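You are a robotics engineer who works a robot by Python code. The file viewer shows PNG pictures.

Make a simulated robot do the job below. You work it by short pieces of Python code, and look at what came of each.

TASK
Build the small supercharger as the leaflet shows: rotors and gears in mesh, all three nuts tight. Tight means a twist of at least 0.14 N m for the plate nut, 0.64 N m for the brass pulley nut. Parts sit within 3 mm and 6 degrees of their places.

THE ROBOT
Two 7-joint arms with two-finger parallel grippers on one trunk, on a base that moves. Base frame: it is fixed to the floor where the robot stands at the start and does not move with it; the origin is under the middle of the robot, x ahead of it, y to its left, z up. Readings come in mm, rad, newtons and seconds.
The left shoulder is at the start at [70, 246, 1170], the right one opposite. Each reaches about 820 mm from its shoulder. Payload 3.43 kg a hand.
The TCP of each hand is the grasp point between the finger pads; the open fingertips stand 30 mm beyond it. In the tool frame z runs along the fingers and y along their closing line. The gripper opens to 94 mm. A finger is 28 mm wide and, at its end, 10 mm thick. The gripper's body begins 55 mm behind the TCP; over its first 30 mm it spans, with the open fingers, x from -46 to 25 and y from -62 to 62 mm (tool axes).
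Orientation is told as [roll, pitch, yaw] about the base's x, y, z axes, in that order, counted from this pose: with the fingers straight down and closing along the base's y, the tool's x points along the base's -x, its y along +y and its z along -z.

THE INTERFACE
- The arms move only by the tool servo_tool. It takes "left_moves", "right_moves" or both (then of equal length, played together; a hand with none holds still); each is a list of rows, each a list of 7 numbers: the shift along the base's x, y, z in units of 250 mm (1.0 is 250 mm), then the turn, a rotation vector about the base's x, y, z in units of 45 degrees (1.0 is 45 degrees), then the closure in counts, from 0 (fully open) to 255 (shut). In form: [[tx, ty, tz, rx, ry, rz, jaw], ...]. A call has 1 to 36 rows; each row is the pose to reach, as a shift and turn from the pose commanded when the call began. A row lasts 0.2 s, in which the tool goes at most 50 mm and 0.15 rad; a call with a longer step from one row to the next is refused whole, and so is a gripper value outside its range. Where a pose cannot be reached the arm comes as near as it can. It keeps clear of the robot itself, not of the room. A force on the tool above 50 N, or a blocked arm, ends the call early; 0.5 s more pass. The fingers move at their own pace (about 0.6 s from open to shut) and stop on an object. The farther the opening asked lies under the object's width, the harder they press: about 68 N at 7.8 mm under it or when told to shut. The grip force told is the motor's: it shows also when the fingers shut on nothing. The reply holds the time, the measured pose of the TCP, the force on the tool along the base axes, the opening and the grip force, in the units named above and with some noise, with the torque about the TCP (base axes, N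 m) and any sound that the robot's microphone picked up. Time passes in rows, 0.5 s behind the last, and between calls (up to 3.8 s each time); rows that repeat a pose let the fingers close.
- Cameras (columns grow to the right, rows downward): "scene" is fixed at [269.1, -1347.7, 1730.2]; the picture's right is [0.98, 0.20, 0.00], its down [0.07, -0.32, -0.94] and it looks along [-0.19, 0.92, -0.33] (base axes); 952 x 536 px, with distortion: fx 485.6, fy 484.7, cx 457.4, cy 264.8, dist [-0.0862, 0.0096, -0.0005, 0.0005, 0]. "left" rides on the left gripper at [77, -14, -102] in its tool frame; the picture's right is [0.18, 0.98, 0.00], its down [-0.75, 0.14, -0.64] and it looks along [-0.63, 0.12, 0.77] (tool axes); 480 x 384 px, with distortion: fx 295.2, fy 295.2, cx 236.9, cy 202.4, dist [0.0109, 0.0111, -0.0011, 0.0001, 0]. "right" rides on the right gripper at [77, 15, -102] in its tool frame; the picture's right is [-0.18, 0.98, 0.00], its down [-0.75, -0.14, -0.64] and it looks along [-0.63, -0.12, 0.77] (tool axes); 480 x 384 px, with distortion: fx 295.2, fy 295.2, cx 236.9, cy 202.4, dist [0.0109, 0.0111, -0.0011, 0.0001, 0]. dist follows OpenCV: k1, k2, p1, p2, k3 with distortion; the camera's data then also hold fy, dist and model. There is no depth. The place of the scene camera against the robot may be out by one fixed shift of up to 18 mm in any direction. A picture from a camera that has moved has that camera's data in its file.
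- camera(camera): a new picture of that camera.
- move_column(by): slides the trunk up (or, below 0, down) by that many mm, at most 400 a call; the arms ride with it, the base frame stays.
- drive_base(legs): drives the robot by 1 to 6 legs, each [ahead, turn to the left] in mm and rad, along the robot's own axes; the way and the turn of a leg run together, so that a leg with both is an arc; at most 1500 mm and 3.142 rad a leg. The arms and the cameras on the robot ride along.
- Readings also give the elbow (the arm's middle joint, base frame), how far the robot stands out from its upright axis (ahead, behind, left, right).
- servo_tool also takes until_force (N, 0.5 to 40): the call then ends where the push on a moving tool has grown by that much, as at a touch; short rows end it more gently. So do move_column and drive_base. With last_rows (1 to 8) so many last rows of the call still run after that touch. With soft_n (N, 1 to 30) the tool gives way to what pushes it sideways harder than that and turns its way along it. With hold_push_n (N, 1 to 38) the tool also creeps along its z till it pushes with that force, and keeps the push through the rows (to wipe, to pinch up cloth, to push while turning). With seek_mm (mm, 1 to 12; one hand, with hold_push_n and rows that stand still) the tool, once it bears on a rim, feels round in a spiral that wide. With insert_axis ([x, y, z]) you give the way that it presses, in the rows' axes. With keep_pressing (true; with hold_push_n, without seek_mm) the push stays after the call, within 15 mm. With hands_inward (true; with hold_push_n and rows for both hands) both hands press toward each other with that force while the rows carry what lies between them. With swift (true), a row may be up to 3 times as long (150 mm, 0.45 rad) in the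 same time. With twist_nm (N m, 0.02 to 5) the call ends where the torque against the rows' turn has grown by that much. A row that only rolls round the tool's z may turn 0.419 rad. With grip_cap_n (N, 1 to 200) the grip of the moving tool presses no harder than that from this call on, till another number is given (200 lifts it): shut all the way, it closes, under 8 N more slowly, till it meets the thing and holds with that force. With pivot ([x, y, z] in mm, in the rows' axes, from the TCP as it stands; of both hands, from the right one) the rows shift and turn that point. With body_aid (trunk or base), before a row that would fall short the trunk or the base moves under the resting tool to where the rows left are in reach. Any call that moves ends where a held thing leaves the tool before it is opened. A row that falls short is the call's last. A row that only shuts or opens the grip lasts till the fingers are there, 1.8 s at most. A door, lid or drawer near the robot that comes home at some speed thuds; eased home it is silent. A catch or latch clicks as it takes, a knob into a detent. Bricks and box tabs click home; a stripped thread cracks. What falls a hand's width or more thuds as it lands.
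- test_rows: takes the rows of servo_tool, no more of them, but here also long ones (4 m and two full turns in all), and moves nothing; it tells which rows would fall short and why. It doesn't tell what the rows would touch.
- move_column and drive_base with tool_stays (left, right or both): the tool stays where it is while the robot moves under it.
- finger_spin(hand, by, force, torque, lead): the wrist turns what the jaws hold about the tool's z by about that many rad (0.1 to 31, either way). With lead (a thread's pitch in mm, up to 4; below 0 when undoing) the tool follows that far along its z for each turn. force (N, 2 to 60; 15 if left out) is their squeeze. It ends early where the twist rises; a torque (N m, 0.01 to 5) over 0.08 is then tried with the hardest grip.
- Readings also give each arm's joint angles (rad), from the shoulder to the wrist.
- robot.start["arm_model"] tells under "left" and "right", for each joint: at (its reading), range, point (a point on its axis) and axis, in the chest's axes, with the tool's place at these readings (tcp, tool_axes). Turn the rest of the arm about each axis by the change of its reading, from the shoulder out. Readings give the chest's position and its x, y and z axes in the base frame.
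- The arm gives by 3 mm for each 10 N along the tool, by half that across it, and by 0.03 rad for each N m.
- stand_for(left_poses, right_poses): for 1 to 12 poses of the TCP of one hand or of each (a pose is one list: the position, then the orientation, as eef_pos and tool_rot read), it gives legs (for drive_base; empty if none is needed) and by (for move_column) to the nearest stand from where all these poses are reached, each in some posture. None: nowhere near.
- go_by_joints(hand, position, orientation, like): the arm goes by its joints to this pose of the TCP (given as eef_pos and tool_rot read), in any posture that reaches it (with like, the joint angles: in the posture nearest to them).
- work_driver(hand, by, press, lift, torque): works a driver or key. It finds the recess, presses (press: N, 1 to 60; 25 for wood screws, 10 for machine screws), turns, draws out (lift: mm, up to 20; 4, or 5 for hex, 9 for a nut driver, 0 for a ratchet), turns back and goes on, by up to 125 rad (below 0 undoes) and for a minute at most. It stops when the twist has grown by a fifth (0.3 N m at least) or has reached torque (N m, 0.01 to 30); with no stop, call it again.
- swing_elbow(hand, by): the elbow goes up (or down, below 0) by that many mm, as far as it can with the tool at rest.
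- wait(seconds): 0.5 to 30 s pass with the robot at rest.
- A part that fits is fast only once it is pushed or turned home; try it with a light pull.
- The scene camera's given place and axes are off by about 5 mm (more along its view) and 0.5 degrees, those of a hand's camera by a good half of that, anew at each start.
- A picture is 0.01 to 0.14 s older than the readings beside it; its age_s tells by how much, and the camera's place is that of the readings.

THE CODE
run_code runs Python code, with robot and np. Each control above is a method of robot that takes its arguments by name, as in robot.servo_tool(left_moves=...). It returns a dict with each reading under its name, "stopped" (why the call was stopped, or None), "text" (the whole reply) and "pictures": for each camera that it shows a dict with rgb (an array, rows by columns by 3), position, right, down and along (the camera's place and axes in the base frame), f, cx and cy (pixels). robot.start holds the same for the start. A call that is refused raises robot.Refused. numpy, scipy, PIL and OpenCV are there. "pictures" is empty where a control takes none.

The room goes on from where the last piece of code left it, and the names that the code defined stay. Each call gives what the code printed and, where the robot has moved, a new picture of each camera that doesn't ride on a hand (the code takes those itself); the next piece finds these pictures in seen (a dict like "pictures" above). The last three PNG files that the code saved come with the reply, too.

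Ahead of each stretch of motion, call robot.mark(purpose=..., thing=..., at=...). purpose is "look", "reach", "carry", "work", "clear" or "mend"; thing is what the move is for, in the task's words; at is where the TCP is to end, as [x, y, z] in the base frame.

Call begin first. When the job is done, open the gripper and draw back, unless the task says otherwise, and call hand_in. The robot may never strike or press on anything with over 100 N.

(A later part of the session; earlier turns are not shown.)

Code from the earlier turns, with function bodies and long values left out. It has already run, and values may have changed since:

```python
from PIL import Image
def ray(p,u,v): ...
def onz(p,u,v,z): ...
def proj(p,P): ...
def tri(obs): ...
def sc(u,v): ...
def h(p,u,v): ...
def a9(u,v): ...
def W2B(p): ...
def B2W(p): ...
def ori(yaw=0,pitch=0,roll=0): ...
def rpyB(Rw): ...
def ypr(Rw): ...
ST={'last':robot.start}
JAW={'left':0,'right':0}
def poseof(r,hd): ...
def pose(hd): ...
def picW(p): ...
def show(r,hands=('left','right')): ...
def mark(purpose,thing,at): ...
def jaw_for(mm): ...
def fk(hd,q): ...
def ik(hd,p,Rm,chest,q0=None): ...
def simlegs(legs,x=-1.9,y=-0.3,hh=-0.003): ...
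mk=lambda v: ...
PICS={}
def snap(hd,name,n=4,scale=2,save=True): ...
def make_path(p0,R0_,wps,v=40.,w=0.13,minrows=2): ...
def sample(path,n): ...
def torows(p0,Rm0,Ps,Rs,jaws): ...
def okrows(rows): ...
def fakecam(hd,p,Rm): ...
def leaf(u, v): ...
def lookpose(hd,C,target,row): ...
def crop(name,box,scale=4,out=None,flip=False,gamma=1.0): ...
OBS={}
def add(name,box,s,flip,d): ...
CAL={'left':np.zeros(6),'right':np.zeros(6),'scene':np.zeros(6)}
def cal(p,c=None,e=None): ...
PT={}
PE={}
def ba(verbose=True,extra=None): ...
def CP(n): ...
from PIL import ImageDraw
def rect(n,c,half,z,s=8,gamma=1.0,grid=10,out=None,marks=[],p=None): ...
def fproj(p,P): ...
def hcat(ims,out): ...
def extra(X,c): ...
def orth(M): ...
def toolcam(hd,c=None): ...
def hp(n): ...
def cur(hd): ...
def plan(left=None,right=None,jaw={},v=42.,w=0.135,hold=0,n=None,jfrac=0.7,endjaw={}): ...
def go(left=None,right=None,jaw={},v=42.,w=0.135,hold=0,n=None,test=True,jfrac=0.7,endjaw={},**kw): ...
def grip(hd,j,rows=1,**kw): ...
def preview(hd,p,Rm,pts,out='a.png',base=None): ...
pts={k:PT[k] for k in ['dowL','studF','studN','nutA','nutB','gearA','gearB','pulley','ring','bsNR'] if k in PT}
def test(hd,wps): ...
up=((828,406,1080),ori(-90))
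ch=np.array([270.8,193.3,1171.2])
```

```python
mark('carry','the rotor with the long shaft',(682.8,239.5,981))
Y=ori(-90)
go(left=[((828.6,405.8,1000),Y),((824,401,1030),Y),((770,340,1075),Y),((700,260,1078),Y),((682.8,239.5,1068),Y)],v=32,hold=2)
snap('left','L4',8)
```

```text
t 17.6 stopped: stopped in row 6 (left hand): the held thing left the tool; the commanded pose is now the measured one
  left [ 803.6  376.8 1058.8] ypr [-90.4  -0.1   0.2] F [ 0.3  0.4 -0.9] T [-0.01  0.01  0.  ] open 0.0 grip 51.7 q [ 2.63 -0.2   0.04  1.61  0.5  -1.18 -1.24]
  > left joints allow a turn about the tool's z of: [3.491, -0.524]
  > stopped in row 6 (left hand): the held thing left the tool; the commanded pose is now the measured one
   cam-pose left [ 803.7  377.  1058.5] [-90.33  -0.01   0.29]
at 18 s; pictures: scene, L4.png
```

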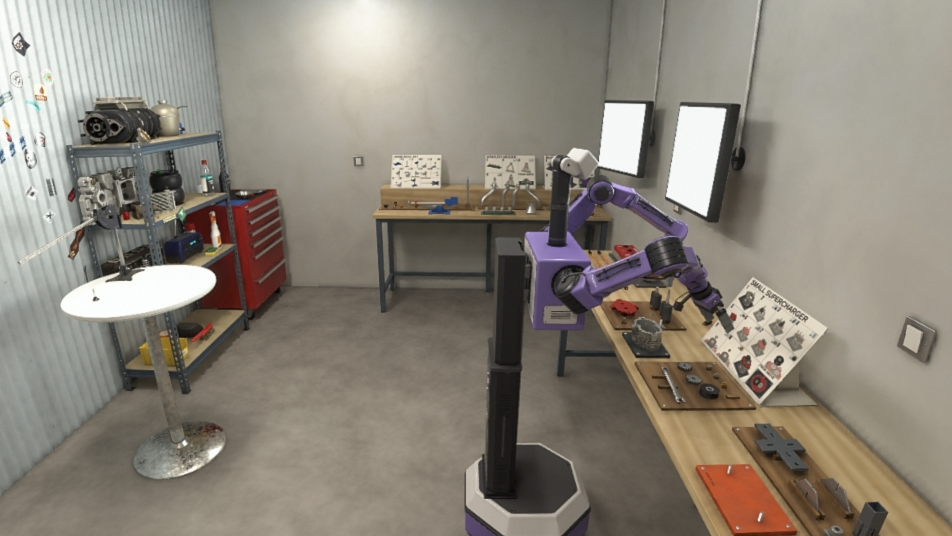

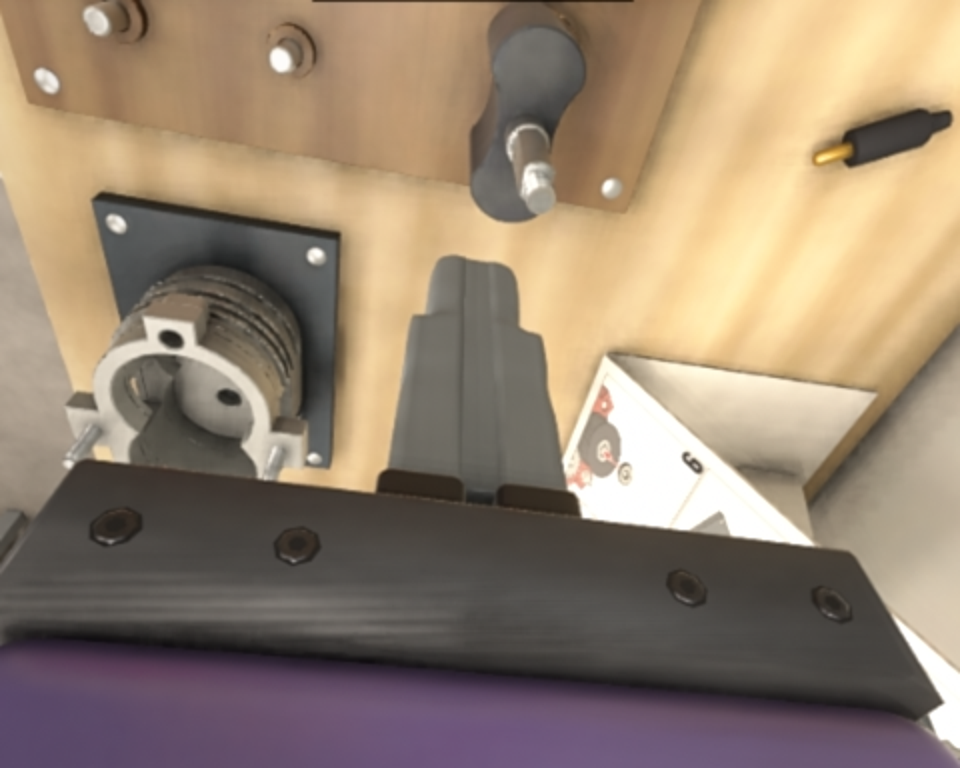

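```python
crop('L4',(220,0,330,120),8,out='a.png')
crop('L4',(20,0,180,250),5,out='b.png')
for k in ['pinN','pinF','lbFR','rot1','bsNL','bsFL','dowL']: print(k,proj(CP('L4'),PT[k]))
hcat([rect('L2',(826,406),(30,42),930,8),rect('L4',(826,406),(30,42),930,8)],'c.png')
print(ST['last']['text'])
```

```text
pinN [[47.314  9.539]]
pinF [[139.891  29.317]]
lbFR [[305.716  94.003]]
rot1 [[286.216  80.074]]
bsNL [[ 57.177 111.216]]
bsFL [[157.191 127.378]]
dowL [[ 84.84  169.219]]
t: 17.6
left_eef_pos: [726.0, 510.6, 1058.8]
left_tool_rot: [0.003, 0.002, -1.404]
left_wrist_force: [0.2, 0.4, -0.9]
left_ft_torque: [-0.01, 0.01, 0.0]
left_opening: 0.0
left_gripper_force: 51.7
left_joint angles: [2.632, -0.199, 0.038, 1.613, 0.503, -1.18, -1.237]
left_elbow: [424.9, 468.9, 1402.8]
right_eef_pos: [815.6, 190.5, 1045.4]
right_tool_rot: [-0.13, -0.604, 0.401]
right_wrist_force: [1.0, -0.3, -0.2]
right_ft_torque: [-0.02, 0.02, 0.0]
right_opening: 94.0
right_gripper_force: 0.0
right_joint angles: [2.382, 0.609, 0.747, 1.977, 1.15, 1.014, -2.227]
right_elbow: [558.8, -99.9, 1332.9]
left joints allow a turn about the tool's z of: [3.491, -0.524]
trunk travel left (down, up): [-750.0, 90.0]
robot x, y, heading: [230.1, 236.9, 0.194]
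stands out: [601.0, 272.0, 311.0, 471.0]
chest position: [235.9, 239.0, 1169.4]
chest axes: [[0.9815, 0.1916, -0.0021], [-0.1916, 0.9815, -0.001], [0.0019, 0.0014, 1.0]]
stopped in row 6 (left hand): the held thing left the tool; the commanded pose is now the measured one
at 18 s; pictures: a.png, b.png, c.png
```

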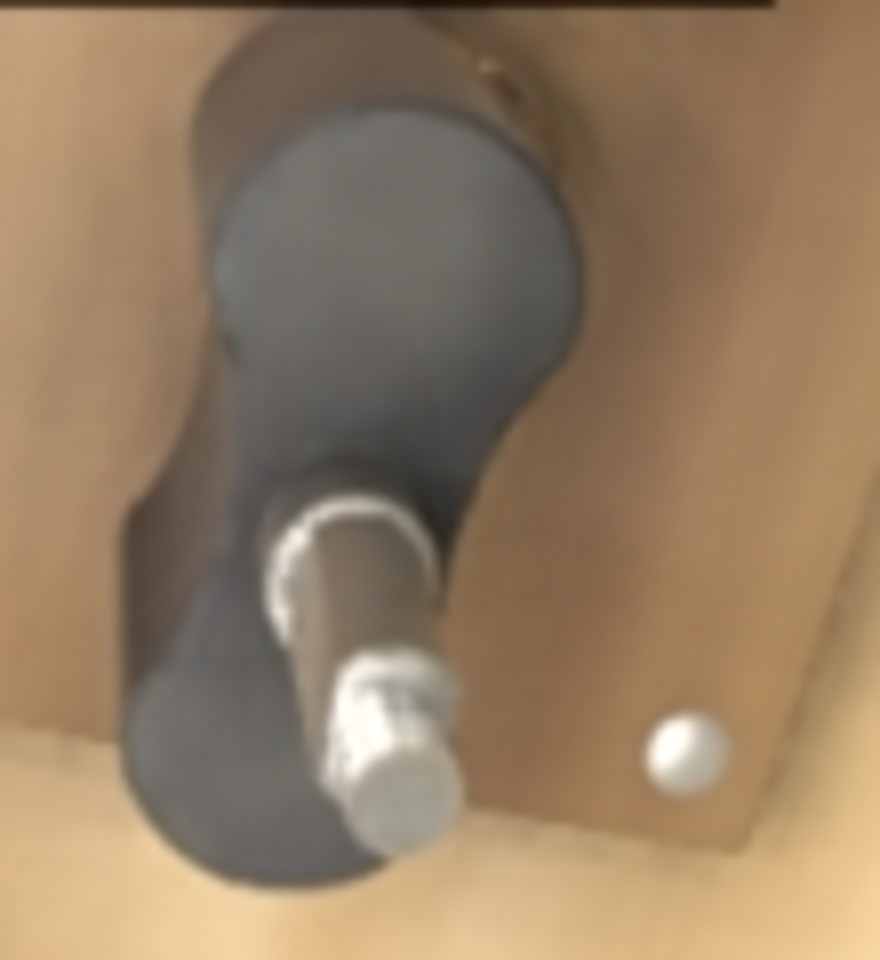

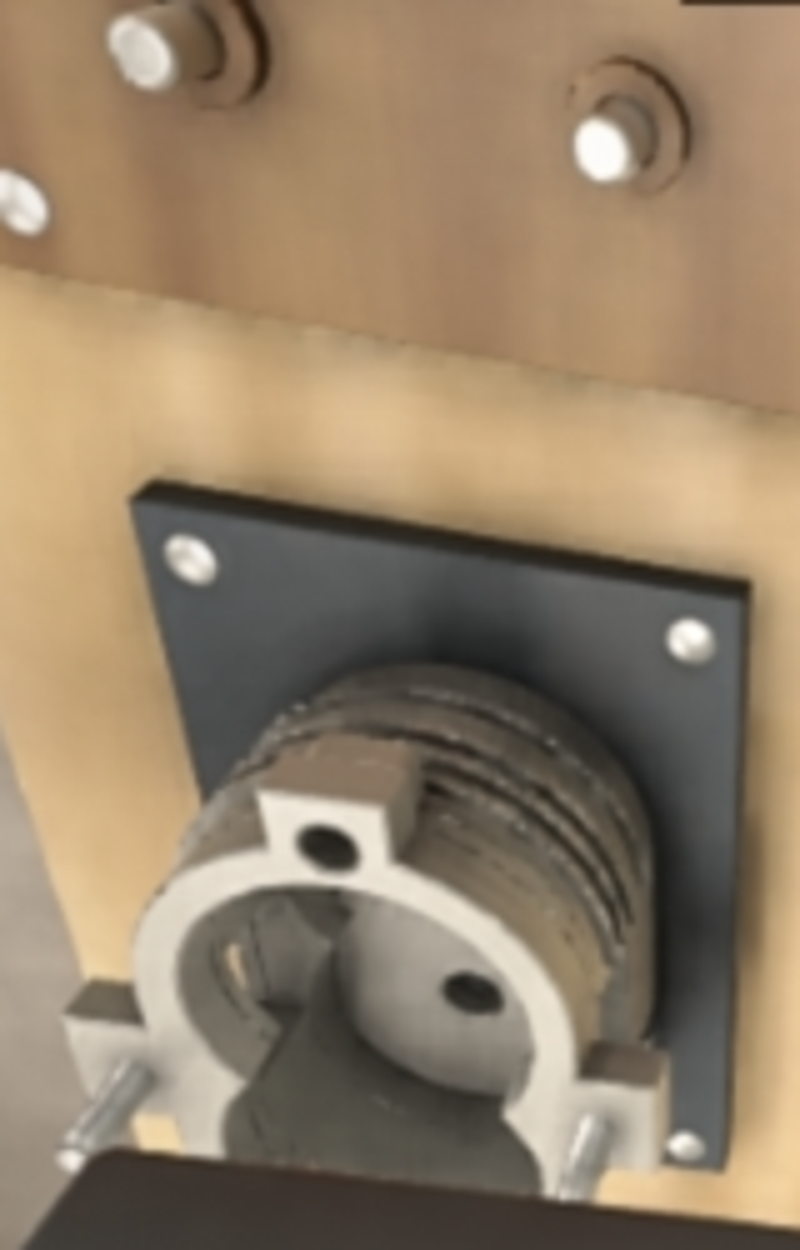

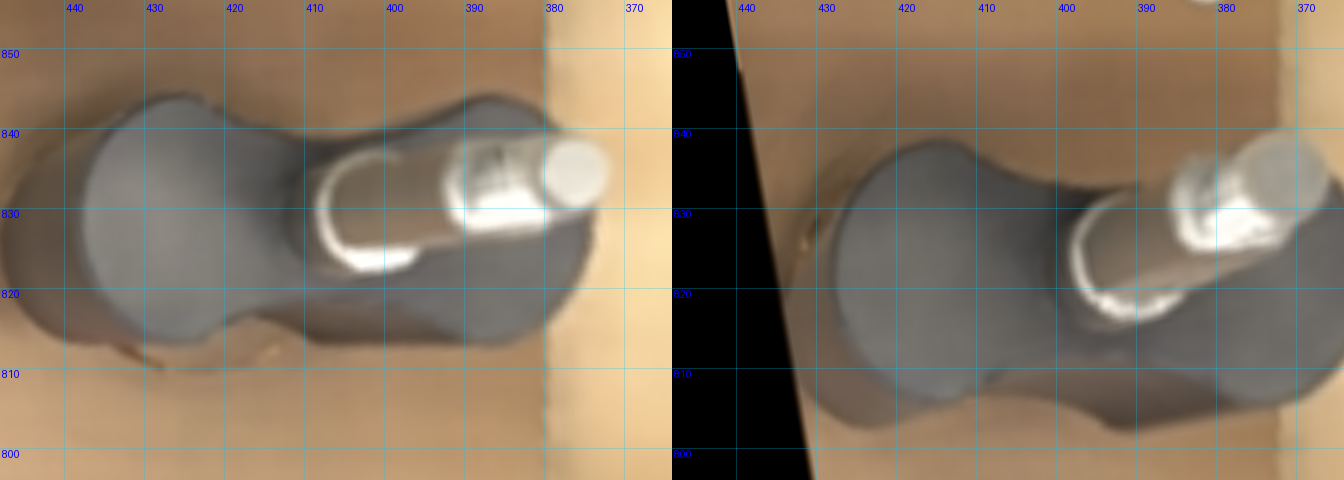

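```python
def snapS(name,n=10):
    ps=[robot.camera(camera='scene')['pictures']['scene'] for i in range(n)]
    p=picW(ps[-1]);p['f32']=np.mean([x['rgb'].astype(np.float32) for x in ps],0);p['rgb']=p['f32'].round().astype(np.uint8);PICS[name]=p;return p
snapS('S1')
bx=(645,275,690,335)
hcat([Image.fromarray(PICS[n]['rgb']).crop(bx).resize((45*16,60*16),Image.BICUBIC) for n in ('S0','S1')],'a.png')
add('L4',(220,0),8,False,dict(lbFR=(687,753)))
add('L4',(20,0),5,False,dict(pinN=(142,50),pinF=(602,149),bsNL=(190,559),bsFL=(690,640),dowL=(329,847),studN=(70,1158),flL=(472,992),bsFR=(686,1145),lbNR=(20,202)))
add('L3',(0,0),2,False,dict(pinF=(149,187),lbFR=(570,315),bsFL=(226,380),dowL=(22,509)))
ba(extra=extra)
```

```text
L0 rms 0.17 {} [ 0.3 -0.   0.6]
L1 rms 0.22 {} [-0.  -0.  -0.1]
R1 rms 3.1 {'flL': [-0.5, 19.6]} [0.  0.  0.1]
R0 rms 0.15 {} [-0.  -0.1 -0.5]
S0 rms 0.21 {} [0. 0. 0.]
L2 rms 0.18 {} [ 0.1 -0.1  0. ]
L4 rms 0.26 {} [-0.1 -0.  -0.1]
L3 rms 0.27 {} [0.  0.2 0.1]
left [ 1.59  0.47 -0.19] [ 4.  -0.1 -1.5] +- [1.18 1.48 1.55] [2.3 2.8 2.5]
right [1.88 0.74 0.94] [ 1.3 -5.6 -2.3] +- [1.55 1.79 1.69] [3.2 3.  2.7]
scene [  2.08   9.83 -14.43] [-2.   2.7 -0.1] +- [6.88 6.51 8.04] [3.  3.4 4.2]
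washer [795.9 470.7 864.9] [1.1 0.9 2.4]
pl_sF [731.  508.1 887. ] [1.  0.8 2.3]
pl_hR [685.2 484.5 886.9] [0.8 0.7 2.3]
pl_dR [686.4 442.6 886.8] [0.8 0.7 2.3]
pinF [723.1 392.3 882.9] [0.7 0.6 2.2]
pinN [652.9 392.4 882.8] [0.7 0.6 2.2]
lbFR [880.7 358.5 860. ] [1.  0.9 2.3]
lbNR [615.1 359.3 860. ] [0.8 0.6 2.3]
bsFL [733.5 296.8 862.9] [0.8 0.7 2.3]
bsNL [631.7 296.6 863. ] [0.7 0.7 2.3]
dowL [682.7 281.8 934.9] [0.8 0.7 2.1]
studF [728.  217.8 959.9] [1.6 1.  2.5]
rot1 [828.5 405.6 990.9] [1.  0.9 2.3]
bsFR [733.  138.8 862.9] [1.  1.1 2.3]
bsNR [630.9 138.5 863. ] [1.  1.1 2.3]
flL [696.9 233.5 914. ] [1.  1.  2.4]
rbFL [879.7  74.5 860. ] [1.7 1.5 2.3]
rbNL [614.   75.1 860. ] [1.1 1.2 2.3]
nutA [841.9  36.3 873.6] [1.7 1.5 2.5]
nutB [841.2 -17.9 873.6] [1.8 1.6 2.5]
gearA [759.9  41.7 871. ] [1.4 1.4 2.4]
gearB [755.5 -39.7 871. ] [1.6 1.6 2.4]
pulley [ 773.4 -114.8  880.8] [1.8 1.8 2.5]
ring [672.4  -1.6 887. ] [1.4 1.4 2.6]
rbNR [ 613.6 -169.6  860. ] [1.8 2.  2.3]
studN [636.3 218.3 959.8] [1.5 2.  2.5]
at 18 s; pictures: a.png
```

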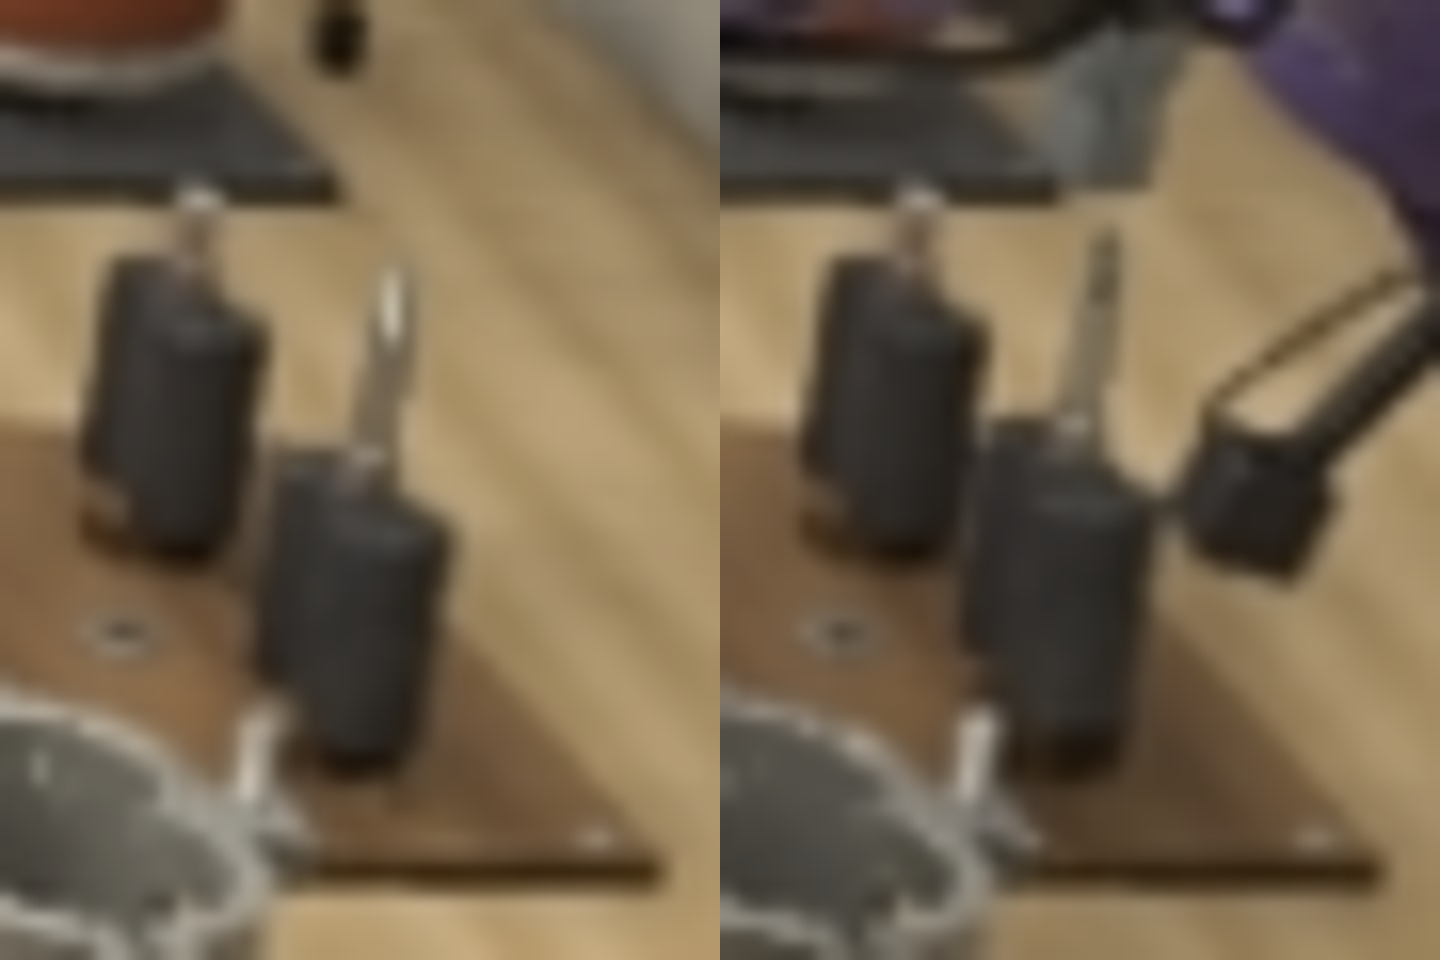

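```python
del OBS[('L4','flL')]
OBS[('L4','flR')]=(20+472.5/5-.5,992.5/5-.5)
ba(False,extra=extra);print(PT['flR'],PT['dowL'])
print(proj(CP('S0'),PT['rot1']),(645+395/16-.5,275+275/16-.5))
for z in (998,1001,1004):
    P=onz(CP('L4'),220+405/8-.5,808/8-.5,z);print(P,proj(CP('S0'),P)-proj(CP('S0'),PT['rot1']))
hcat([rect('L4',(820,398),(25,42),z,9) for z in (938,942)],'c.png')
```

```text
[682.299 195.42  872.963] [682.78  281.713 935.017]
[[669.713 292.213]] (669.1875, 291.6875)
[821.363 395.486 998.   ] [[-0.584 -0.676]]
[ 820.804  396.567 1001.   ] [[-0.715 -1.476]]
[ 820.245  397.648 1004.   ] [[-0.845 -2.276]]
at 18 s; pictures: c.png
```

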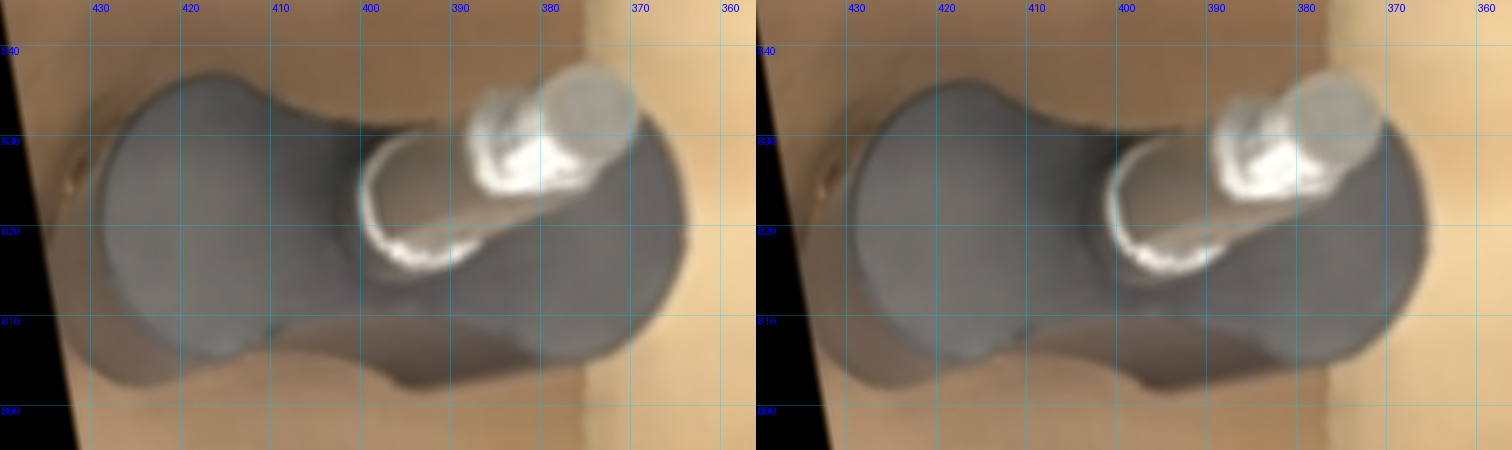

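```python
mark('mend','the rotor with the long shaft',(820.4,397.3,987))
go(left=[((820.4,397.3,1045),Y)],jaw={'left':jaw_for(36)},v=15,hold=2)
snap('left','L5',8)
hcat([rect('L5',(820,398),(25,42),942,9),rect('L5',(820,398),(12,12),1003,19,grid=2)],'c.png')
print(ST['last']['chest axes'],ST['last']['chest position'])
```

```text
t 18.8 stopped: None
  left [ 819.1  396.8 1047.5] ypr [-89.9  -0.    0.2] F [-0.1 -0.1  0.3] T [0.03 0.05 0.  ] open 36.1 grip 0.1 q [ 2.56 -0.17  0.    1.55  0.48 -1.18 -1.26]
  > left joints allow a turn about the tool's z of: [3.316, -0.698]
   cam-pose left [ 819.5  396.4 1048. ] [-89.75   0.     0.25]
[[0.9815, 0.1915, -0.0003], [-0.1915, 0.9815, 0.0], [0.0003, 0.0, 1.0]] [233.4, 237.5, 1170.3]
at 19 s; pictures: scene, L5.png, c.png
```

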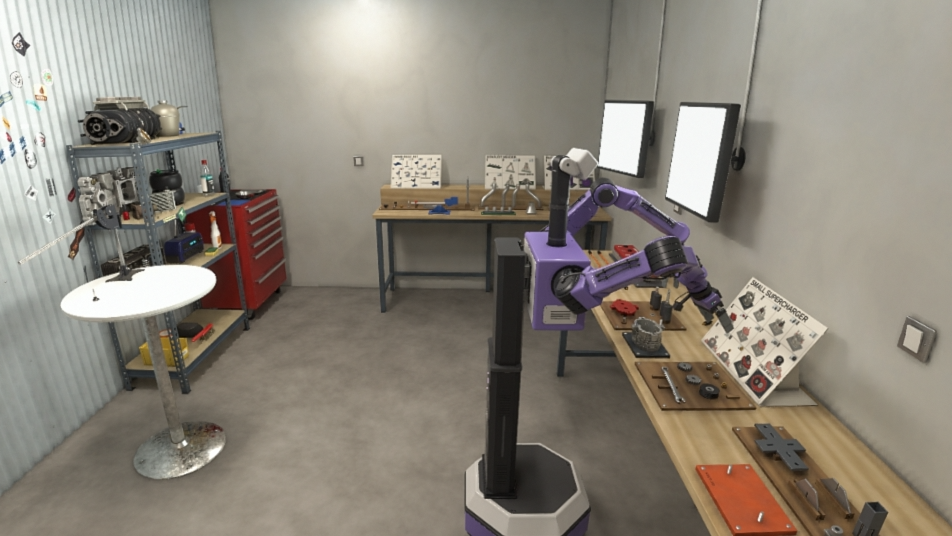

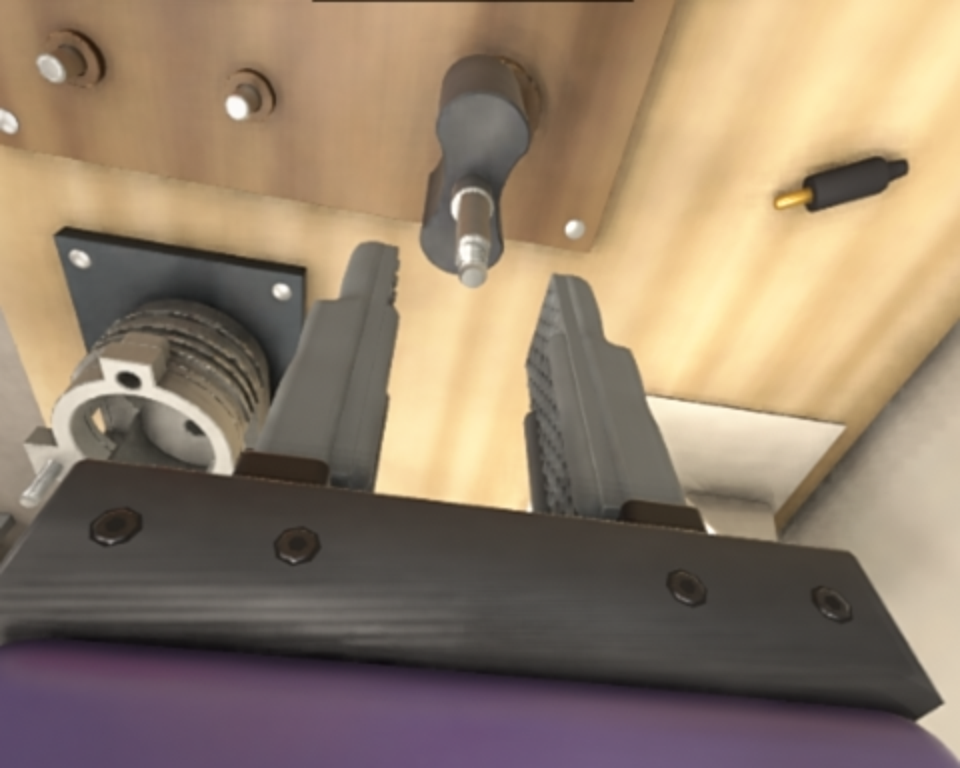

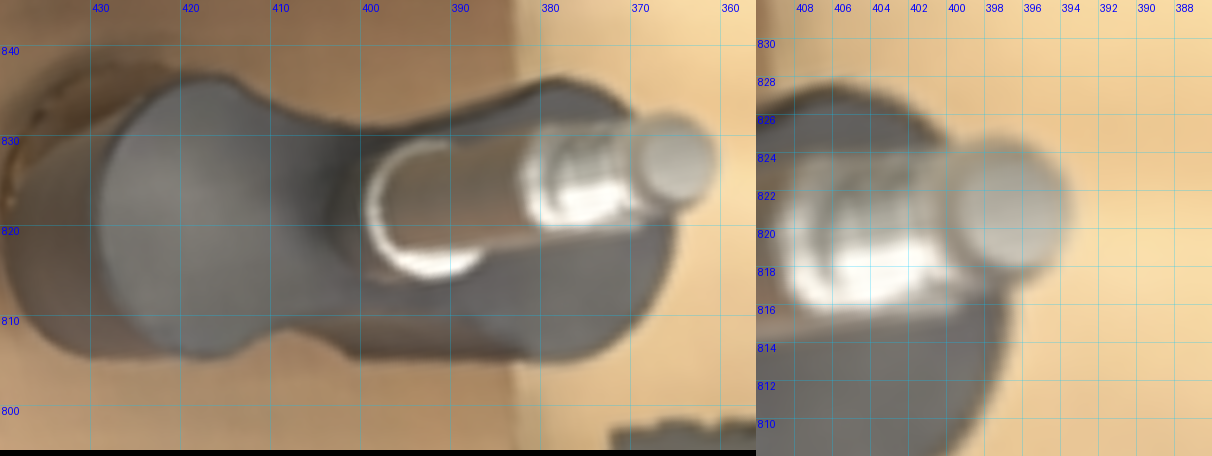

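```python
go(left=[((820.9,397.0,987.5),Y)],jaw={'left':jaw_for(20)},v=20,hold=1,endjaw={'left':255})
snap('left','L6',6)
p,Rm=cur('left')
go(left=[(p+[0,0,15],Rm)],v=4,hold=3,until_force=20)
snap('left','L7',6)
```

```text
t 20.9 stopped: None
  left [819.1 397.  985.4] ypr [-90.4  -0.1   0. ] F [ 1.2  0.6 -0.1] T [-0.01 -0.02  0.02] open 12.9 grip 67.9 q [ 2.44 -0.16  0.    1.56  0.43 -1.02 -1.32]
  > left joints allow a turn about the tool's z of: [2.618, -0.698]
   cam-pose left [820.5 397.9 986.4] [-90.31  -0.07   0.02]
t 22.9 stopped: None
  left [ 820.9  397.3 1002.1] ypr [-90.4   0.   -0.1] F [-0.1  0.8 -3.2] T [-0.   -0.01  0.02] open 8.9 grip 68.5 q [ 2.47 -0.16  0.01  1.56  0.44 -1.06 -1.3 ]
  > left joints allow a turn about the tool's z of: [2.793, -0.698]
   cam-pose left [ 820.7  397.6 1000.4] [-90.31   0.05   0.01]
at 23 s; pictures: scene, L6.png, L7.png
```

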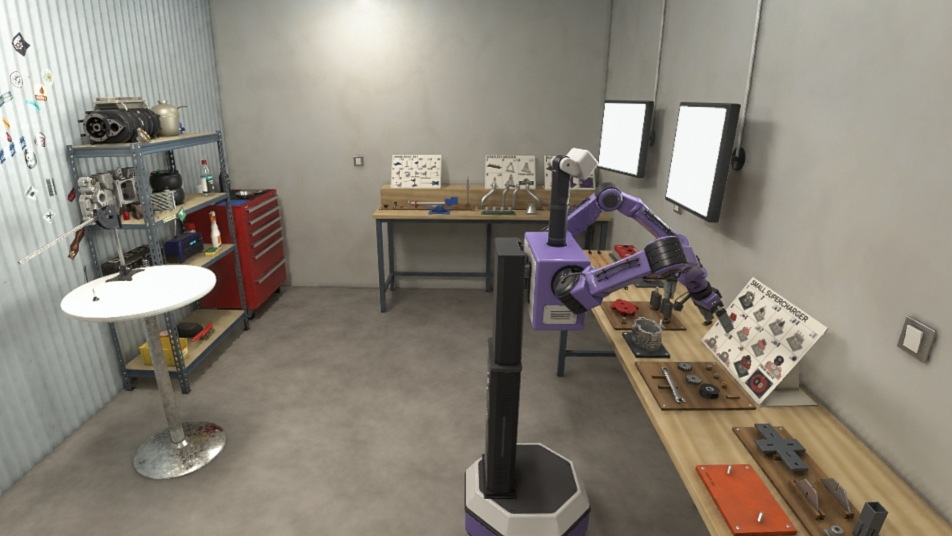

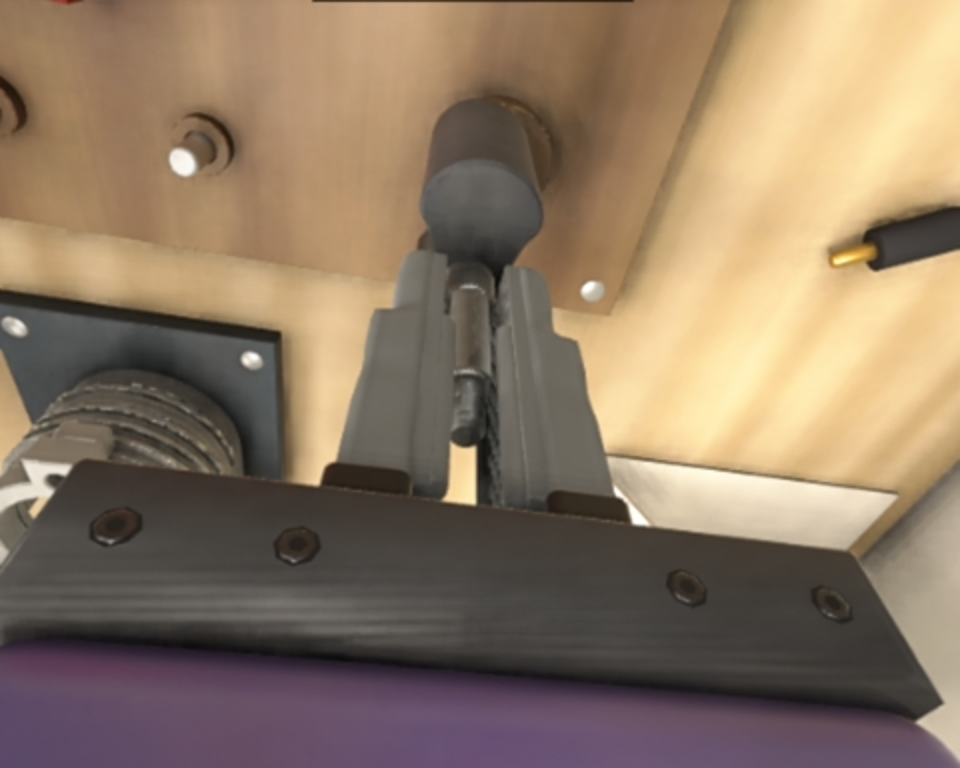

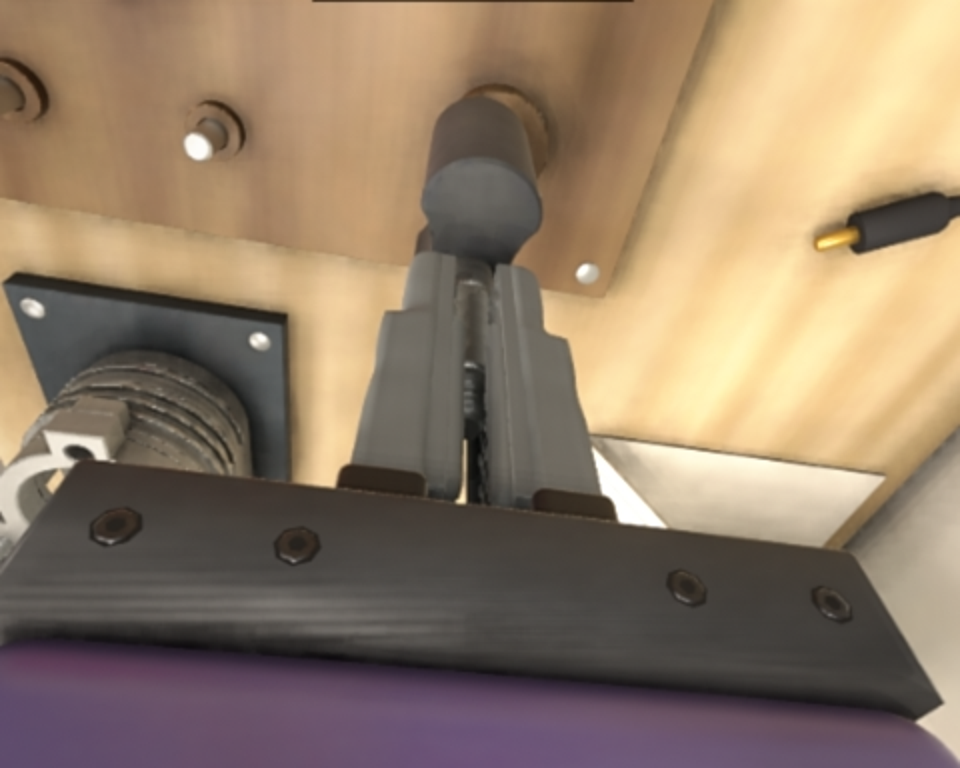

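```python
mark('carry','the rotor with the long shaft',(682.6,239.5,980))
go(left=[((815,391,1035),Y),((770,340,1072),Y),((705,265,1076),Y),((682.6,239.5,1068),Y)],v=24,hold=3)
snap('left','L8',8)
```

```text
t 26.0 stopped: None
  left [ 682.2  239.8 1069.3] ypr [-89.9  -0.1  -0.1] F [ 0.2 -0.  -3.7] T [0.03 0.   0.02] open 8.9 grip 68.6 q [ 2.83 -0.09  0.57  1.91  0.18 -1.09 -0.66]
  > left joints allow a turn about the tool's z of: [4.014, -3.84]
   cam-pose left [ 681.8  239.1 1069.7] [-89.83  -0.02  -0.09]
at 26 s; pictures: scene, L8.png
```

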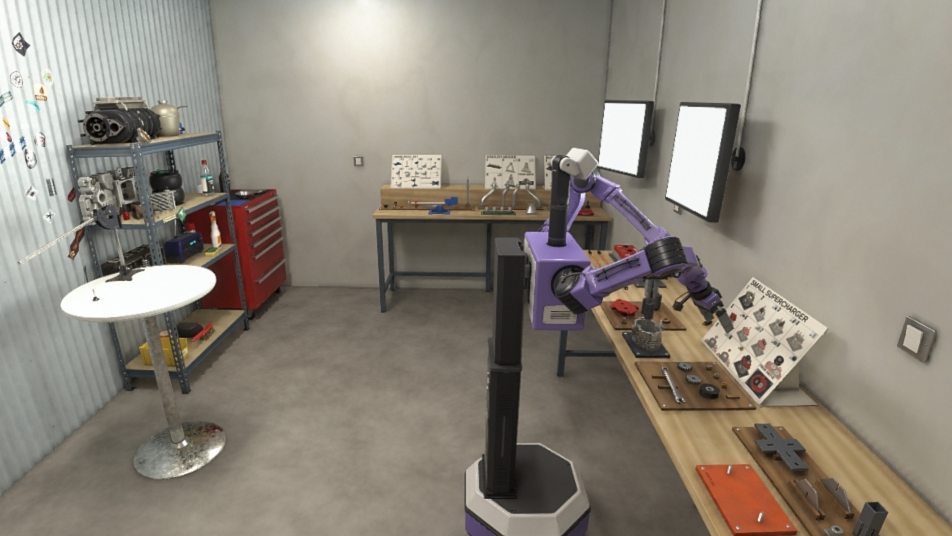

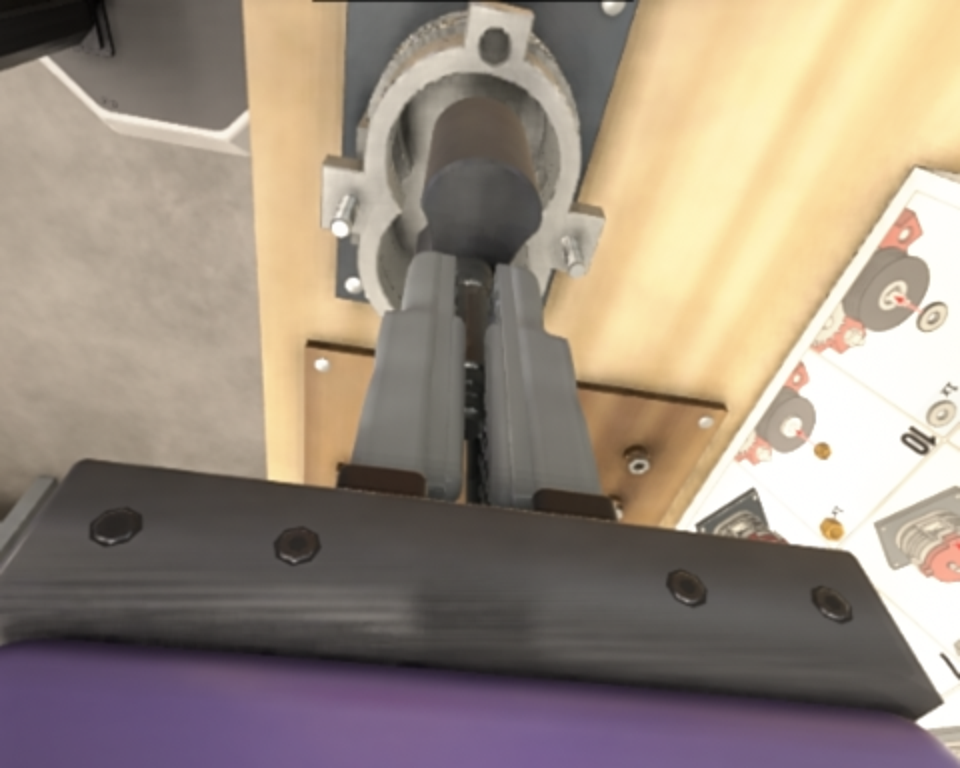

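```python
def circ(c,r,n=72,a0=0,a1=360):
    t=np.radians(np.linspace(a0,a1,n));return np.stack([c[0]+r*np.cos(t),c[1]+r*np.sin(t),np.full(n,c[2])],1)
def overlay(n,box,s,curves,out='a.png',gamma=1.0,p=None):
    p=p or CP(n);a=np.asarray(p.get('f32',p['rgb']),float);a=(255*(a/255)**gamma).astype(np.uint8)
    im=Image.fromarray(a).crop(box).resize((int((box[2]-box[0])*s),int((box[3]-box[1])*s)),Image.BICUBIC);d=ImageDraw.Draw(im)
    for cv in curves:
        uv=(fproj(p,np.array(cv,float))+.5-box[:2])*s-.5
        for u,v in uv: d.ellipse([u-.8,v-.8,u+.8,v+.8],fill=(0,255,0))
    if out: im.save(out)
    return im
crop('L8',(150,0,330,170),7,out='b.png')
pT,RT=hp('L8');print(pT,ypr(RT))
HC=np.array([682.55,217.7,935.0])
def T2W(P,p,Rm): return np.array(P)@Rm.T+p
cv=[circ(HC+[0,22,0],33),circ(HC+[0,-22,0],33),circ(HC+[0,64,0],5,24),circ(HC+[46,0,25],4,16),circ(HC+[-46,0,25],4,16)]
for z in (45.5,105.5): cv.append(T2W(circ((16,0,z),16,40,-90,90),pT,RT))
overlay('L8',(150,0,330,170),7,cv)
```

```text
[ 681.778  239.11  1069.743] [-89.828  -0.025  -0.094]
at 26 s; pictures: b.png, a.png
```

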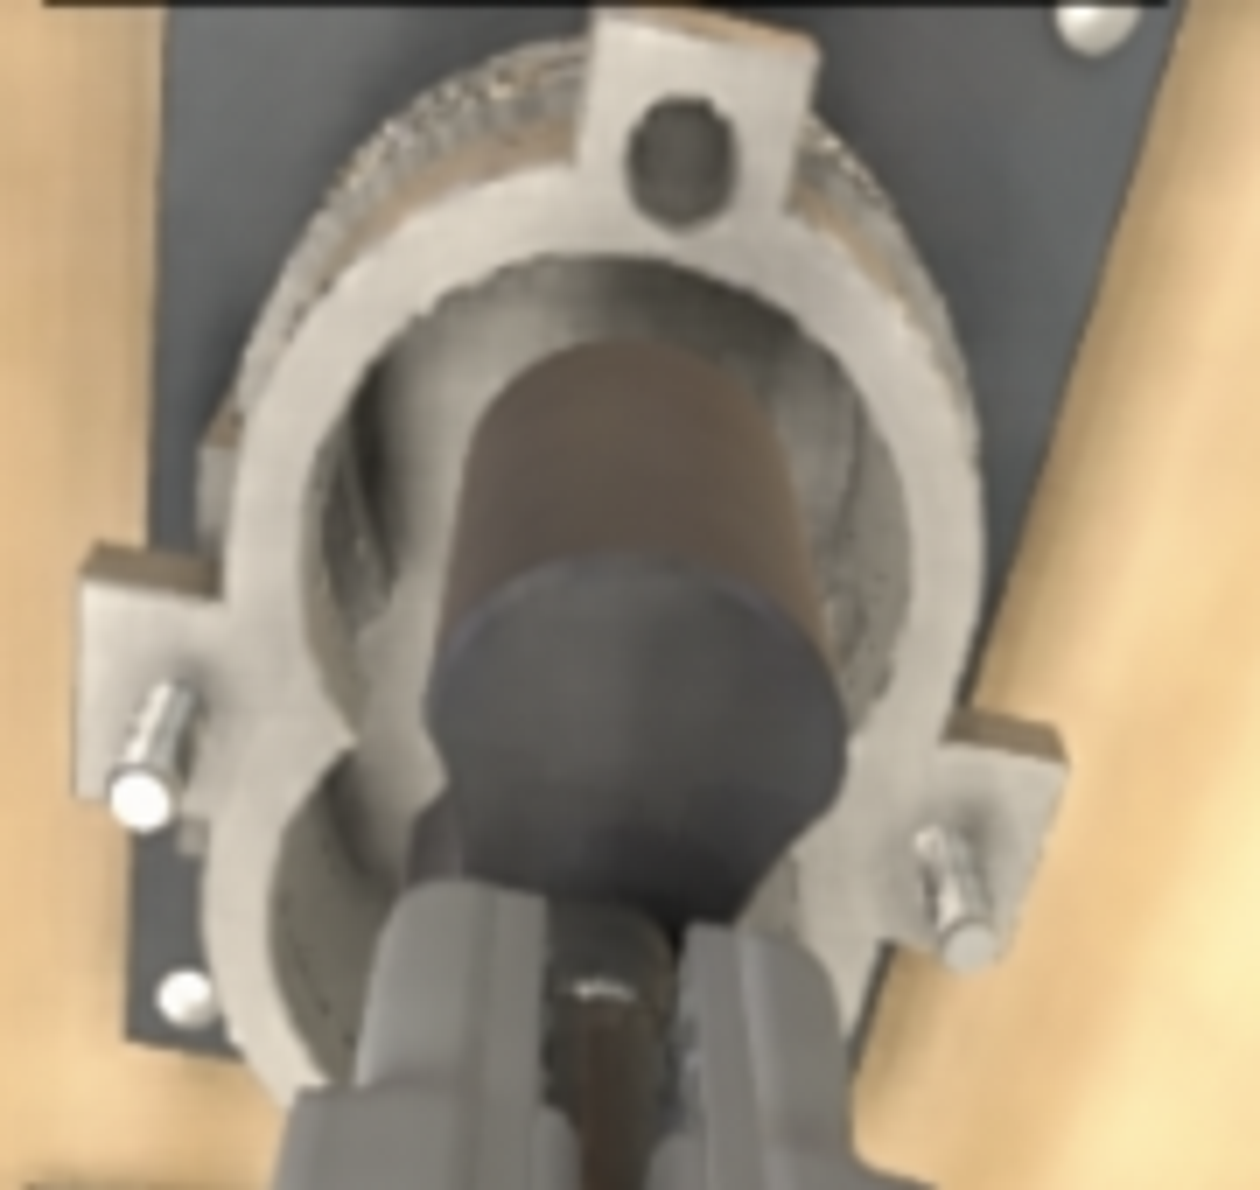

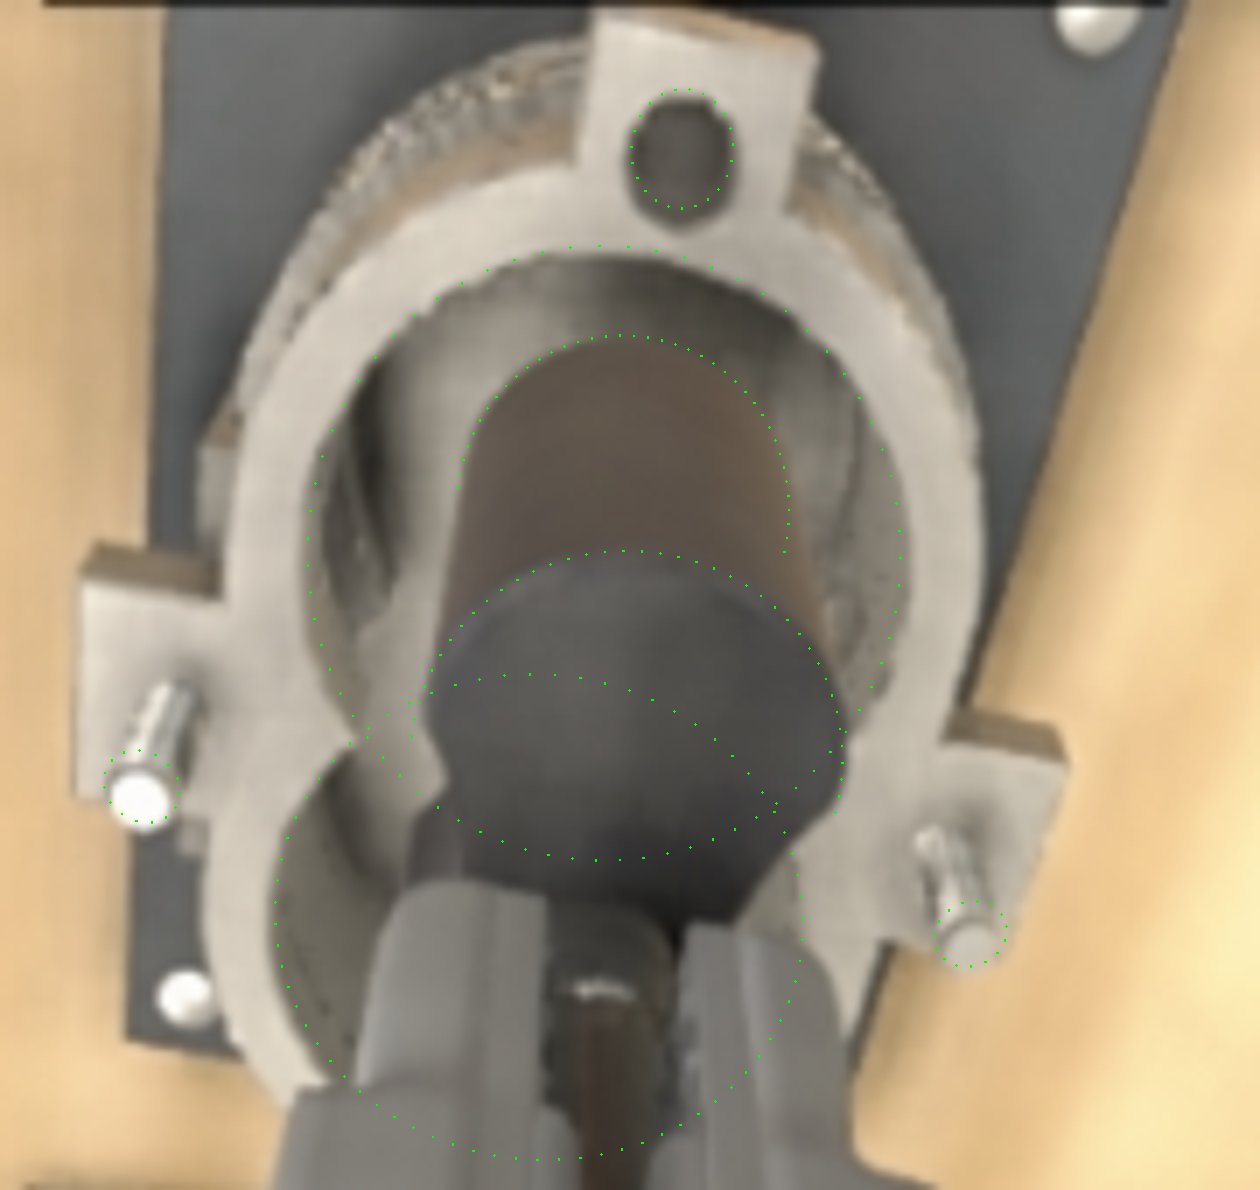

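```python
add('L8',(150,0),7,False,dict(dowL=(682,161),studN=(140,800),studF=(970,945),bsNR=(185,996)))
add('L8',(0,0),2,False,dict(rbNL=(322,364),rbFL=(706,422),nutA=(639,465)))
add('L5',(0,0),2,False,dict(pinN=(51,68),pinF=(237,107),lbFR=(575,228),bsNL=(80,258),bsFL=(281,291),dowL=(128,379),flR=(193,427)))
ba(False,extra=extra)
for k in ['dowL','studN','studF','flR','bsNR','bsNL','bsFL','bsFR']: print(k,PT[k].round(1))
print(PE['L8'],CAL['left'])
go(left=[((682.55,238.7,1045),Y),((682.55,238.7,975),Y)],v=6,until_force=7)
snap('left','L9',6)
```

```text
dowL [683.1 281.5 934.7]
studN [636.6 216.9 959.5]
studF [729.2 217.2 959.5]
flR [682.3 195.3 874. ]
bsNR [630.9 138.2 862.7]
bsNL [632.  296.2 862.7]
bsFL [734.  296.6 862.6]
bsFR [733.8 138.3 862.6]
[ 0.013 -0.173  0.039 -0.001  0.    -0.   ] [ 2.351  0.08  -0.603  0.004 -0.     0.001]
t 30.8 stopped: stopped in row 18 (left hand): the force on the tool changed by as much as was asked; the commanded pose now lies on the row's line, as far along as the tool got
  left [681.9 238.  978.2] ypr [-89.9  -0.1  -0.1] F [ 0.2  0.3 -2.5] T [ 0.02  0.03 -0.01] open 8.9 grip 68.4 q [ 2.64 -0.16  0.54  1.95  0.01 -0.82 -0.67]
  > left joints allow a turn about the tool's z of: [4.014, -0.524]
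  > stopped in row 18 (left hand): the force on the tool changed by as much as was asked; the commanded pose now lies on the row's line, as far along as the tool got
   cam-pose left [682.7 236.7 978.7] [-89.87  -0.12  -0.07]
at 31 s; pictures: scene, L9.png
```

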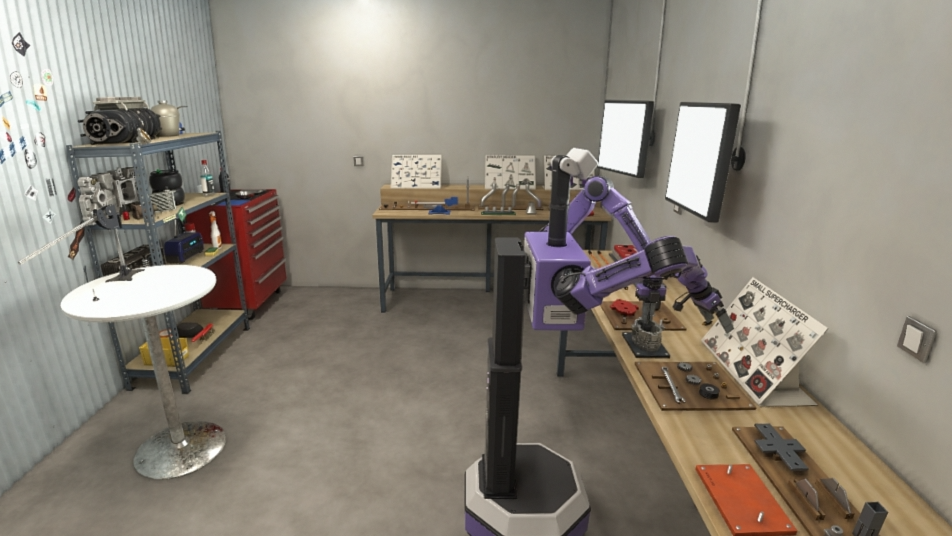

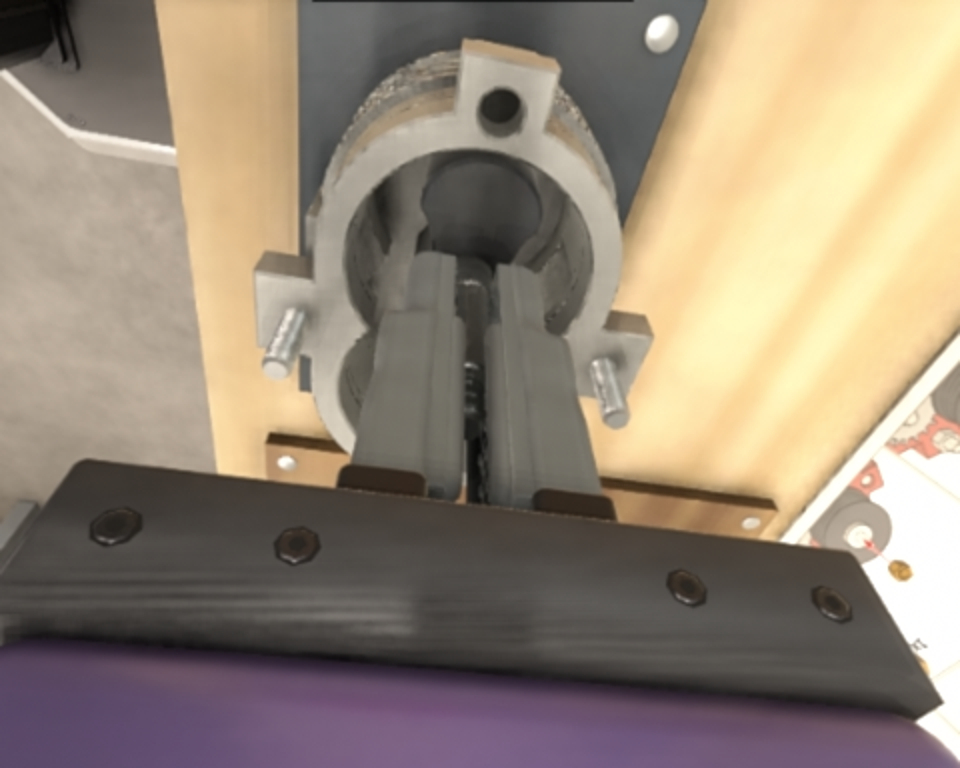

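```python
add('L9',(0,0),2,False,dict(dowL=(501,111),studN=(276,369),studF=(615,418),bsFL=(661,33),rbNL=(287,463),rbFL=(751,523)))
add('S0',(645,275),16,False,dict(rot2=(200,205)))
add('L1',(0,0,200,190),6,True,dict(rot2=(390,103)))
ba(False,extra=extra);print(PT['rot2'])
p,Rm=cur('left')
mark('clear','the rotor with the long shaft',p+[0,0,50])
grip('left',jaw_for(32))
tg=np.r_[PT['rot2'][:2],1015]
mark('reach','the rotor with the short shaft',np.r_[tg[:2],972])
go(left=[(p+[0,0,35],Y),(p+[8,14,62],Y),((770,410,1050),Y),(tg,Y)],jaw={'left':jaw_for(40)},hold=2)
snap('left','L10',8)
```

```text
[828.538 538.3   957.556]
t 31.8 stopped: None
  left [681.4 238.4 979.2] ypr [-90.4  -0.1  -0.1] F [-0.2 -0.3 -0.1] T [-0.07 -0.03  0.04] open 31.6 grip 0.1 q [ 2.64 -0.16  0.54  1.95  0.   -0.81 -0.68]
  > left joints allow a turn about the tool's z of: [4.014, -0.524]
t 34.7 stopped: None
  left [ 830.5  539.8 1014.6] ypr [-89.9  -0.1   0.1] F [-0.  -0.1 -0.1] T [0.02 0.04 0.03] open 39.6 grip 0.0 q [ 2.44  0.39  0.14  1.47 -0.13 -1.19 -1.16]
  > left joints allow a turn about the tool's z of: [2.269, -4.712]
   cam-pose left [ 829.9  539.3 1014.2] [-89.97  -0.1    0.16]
at 35 s; pictures: scene, L10.png
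```

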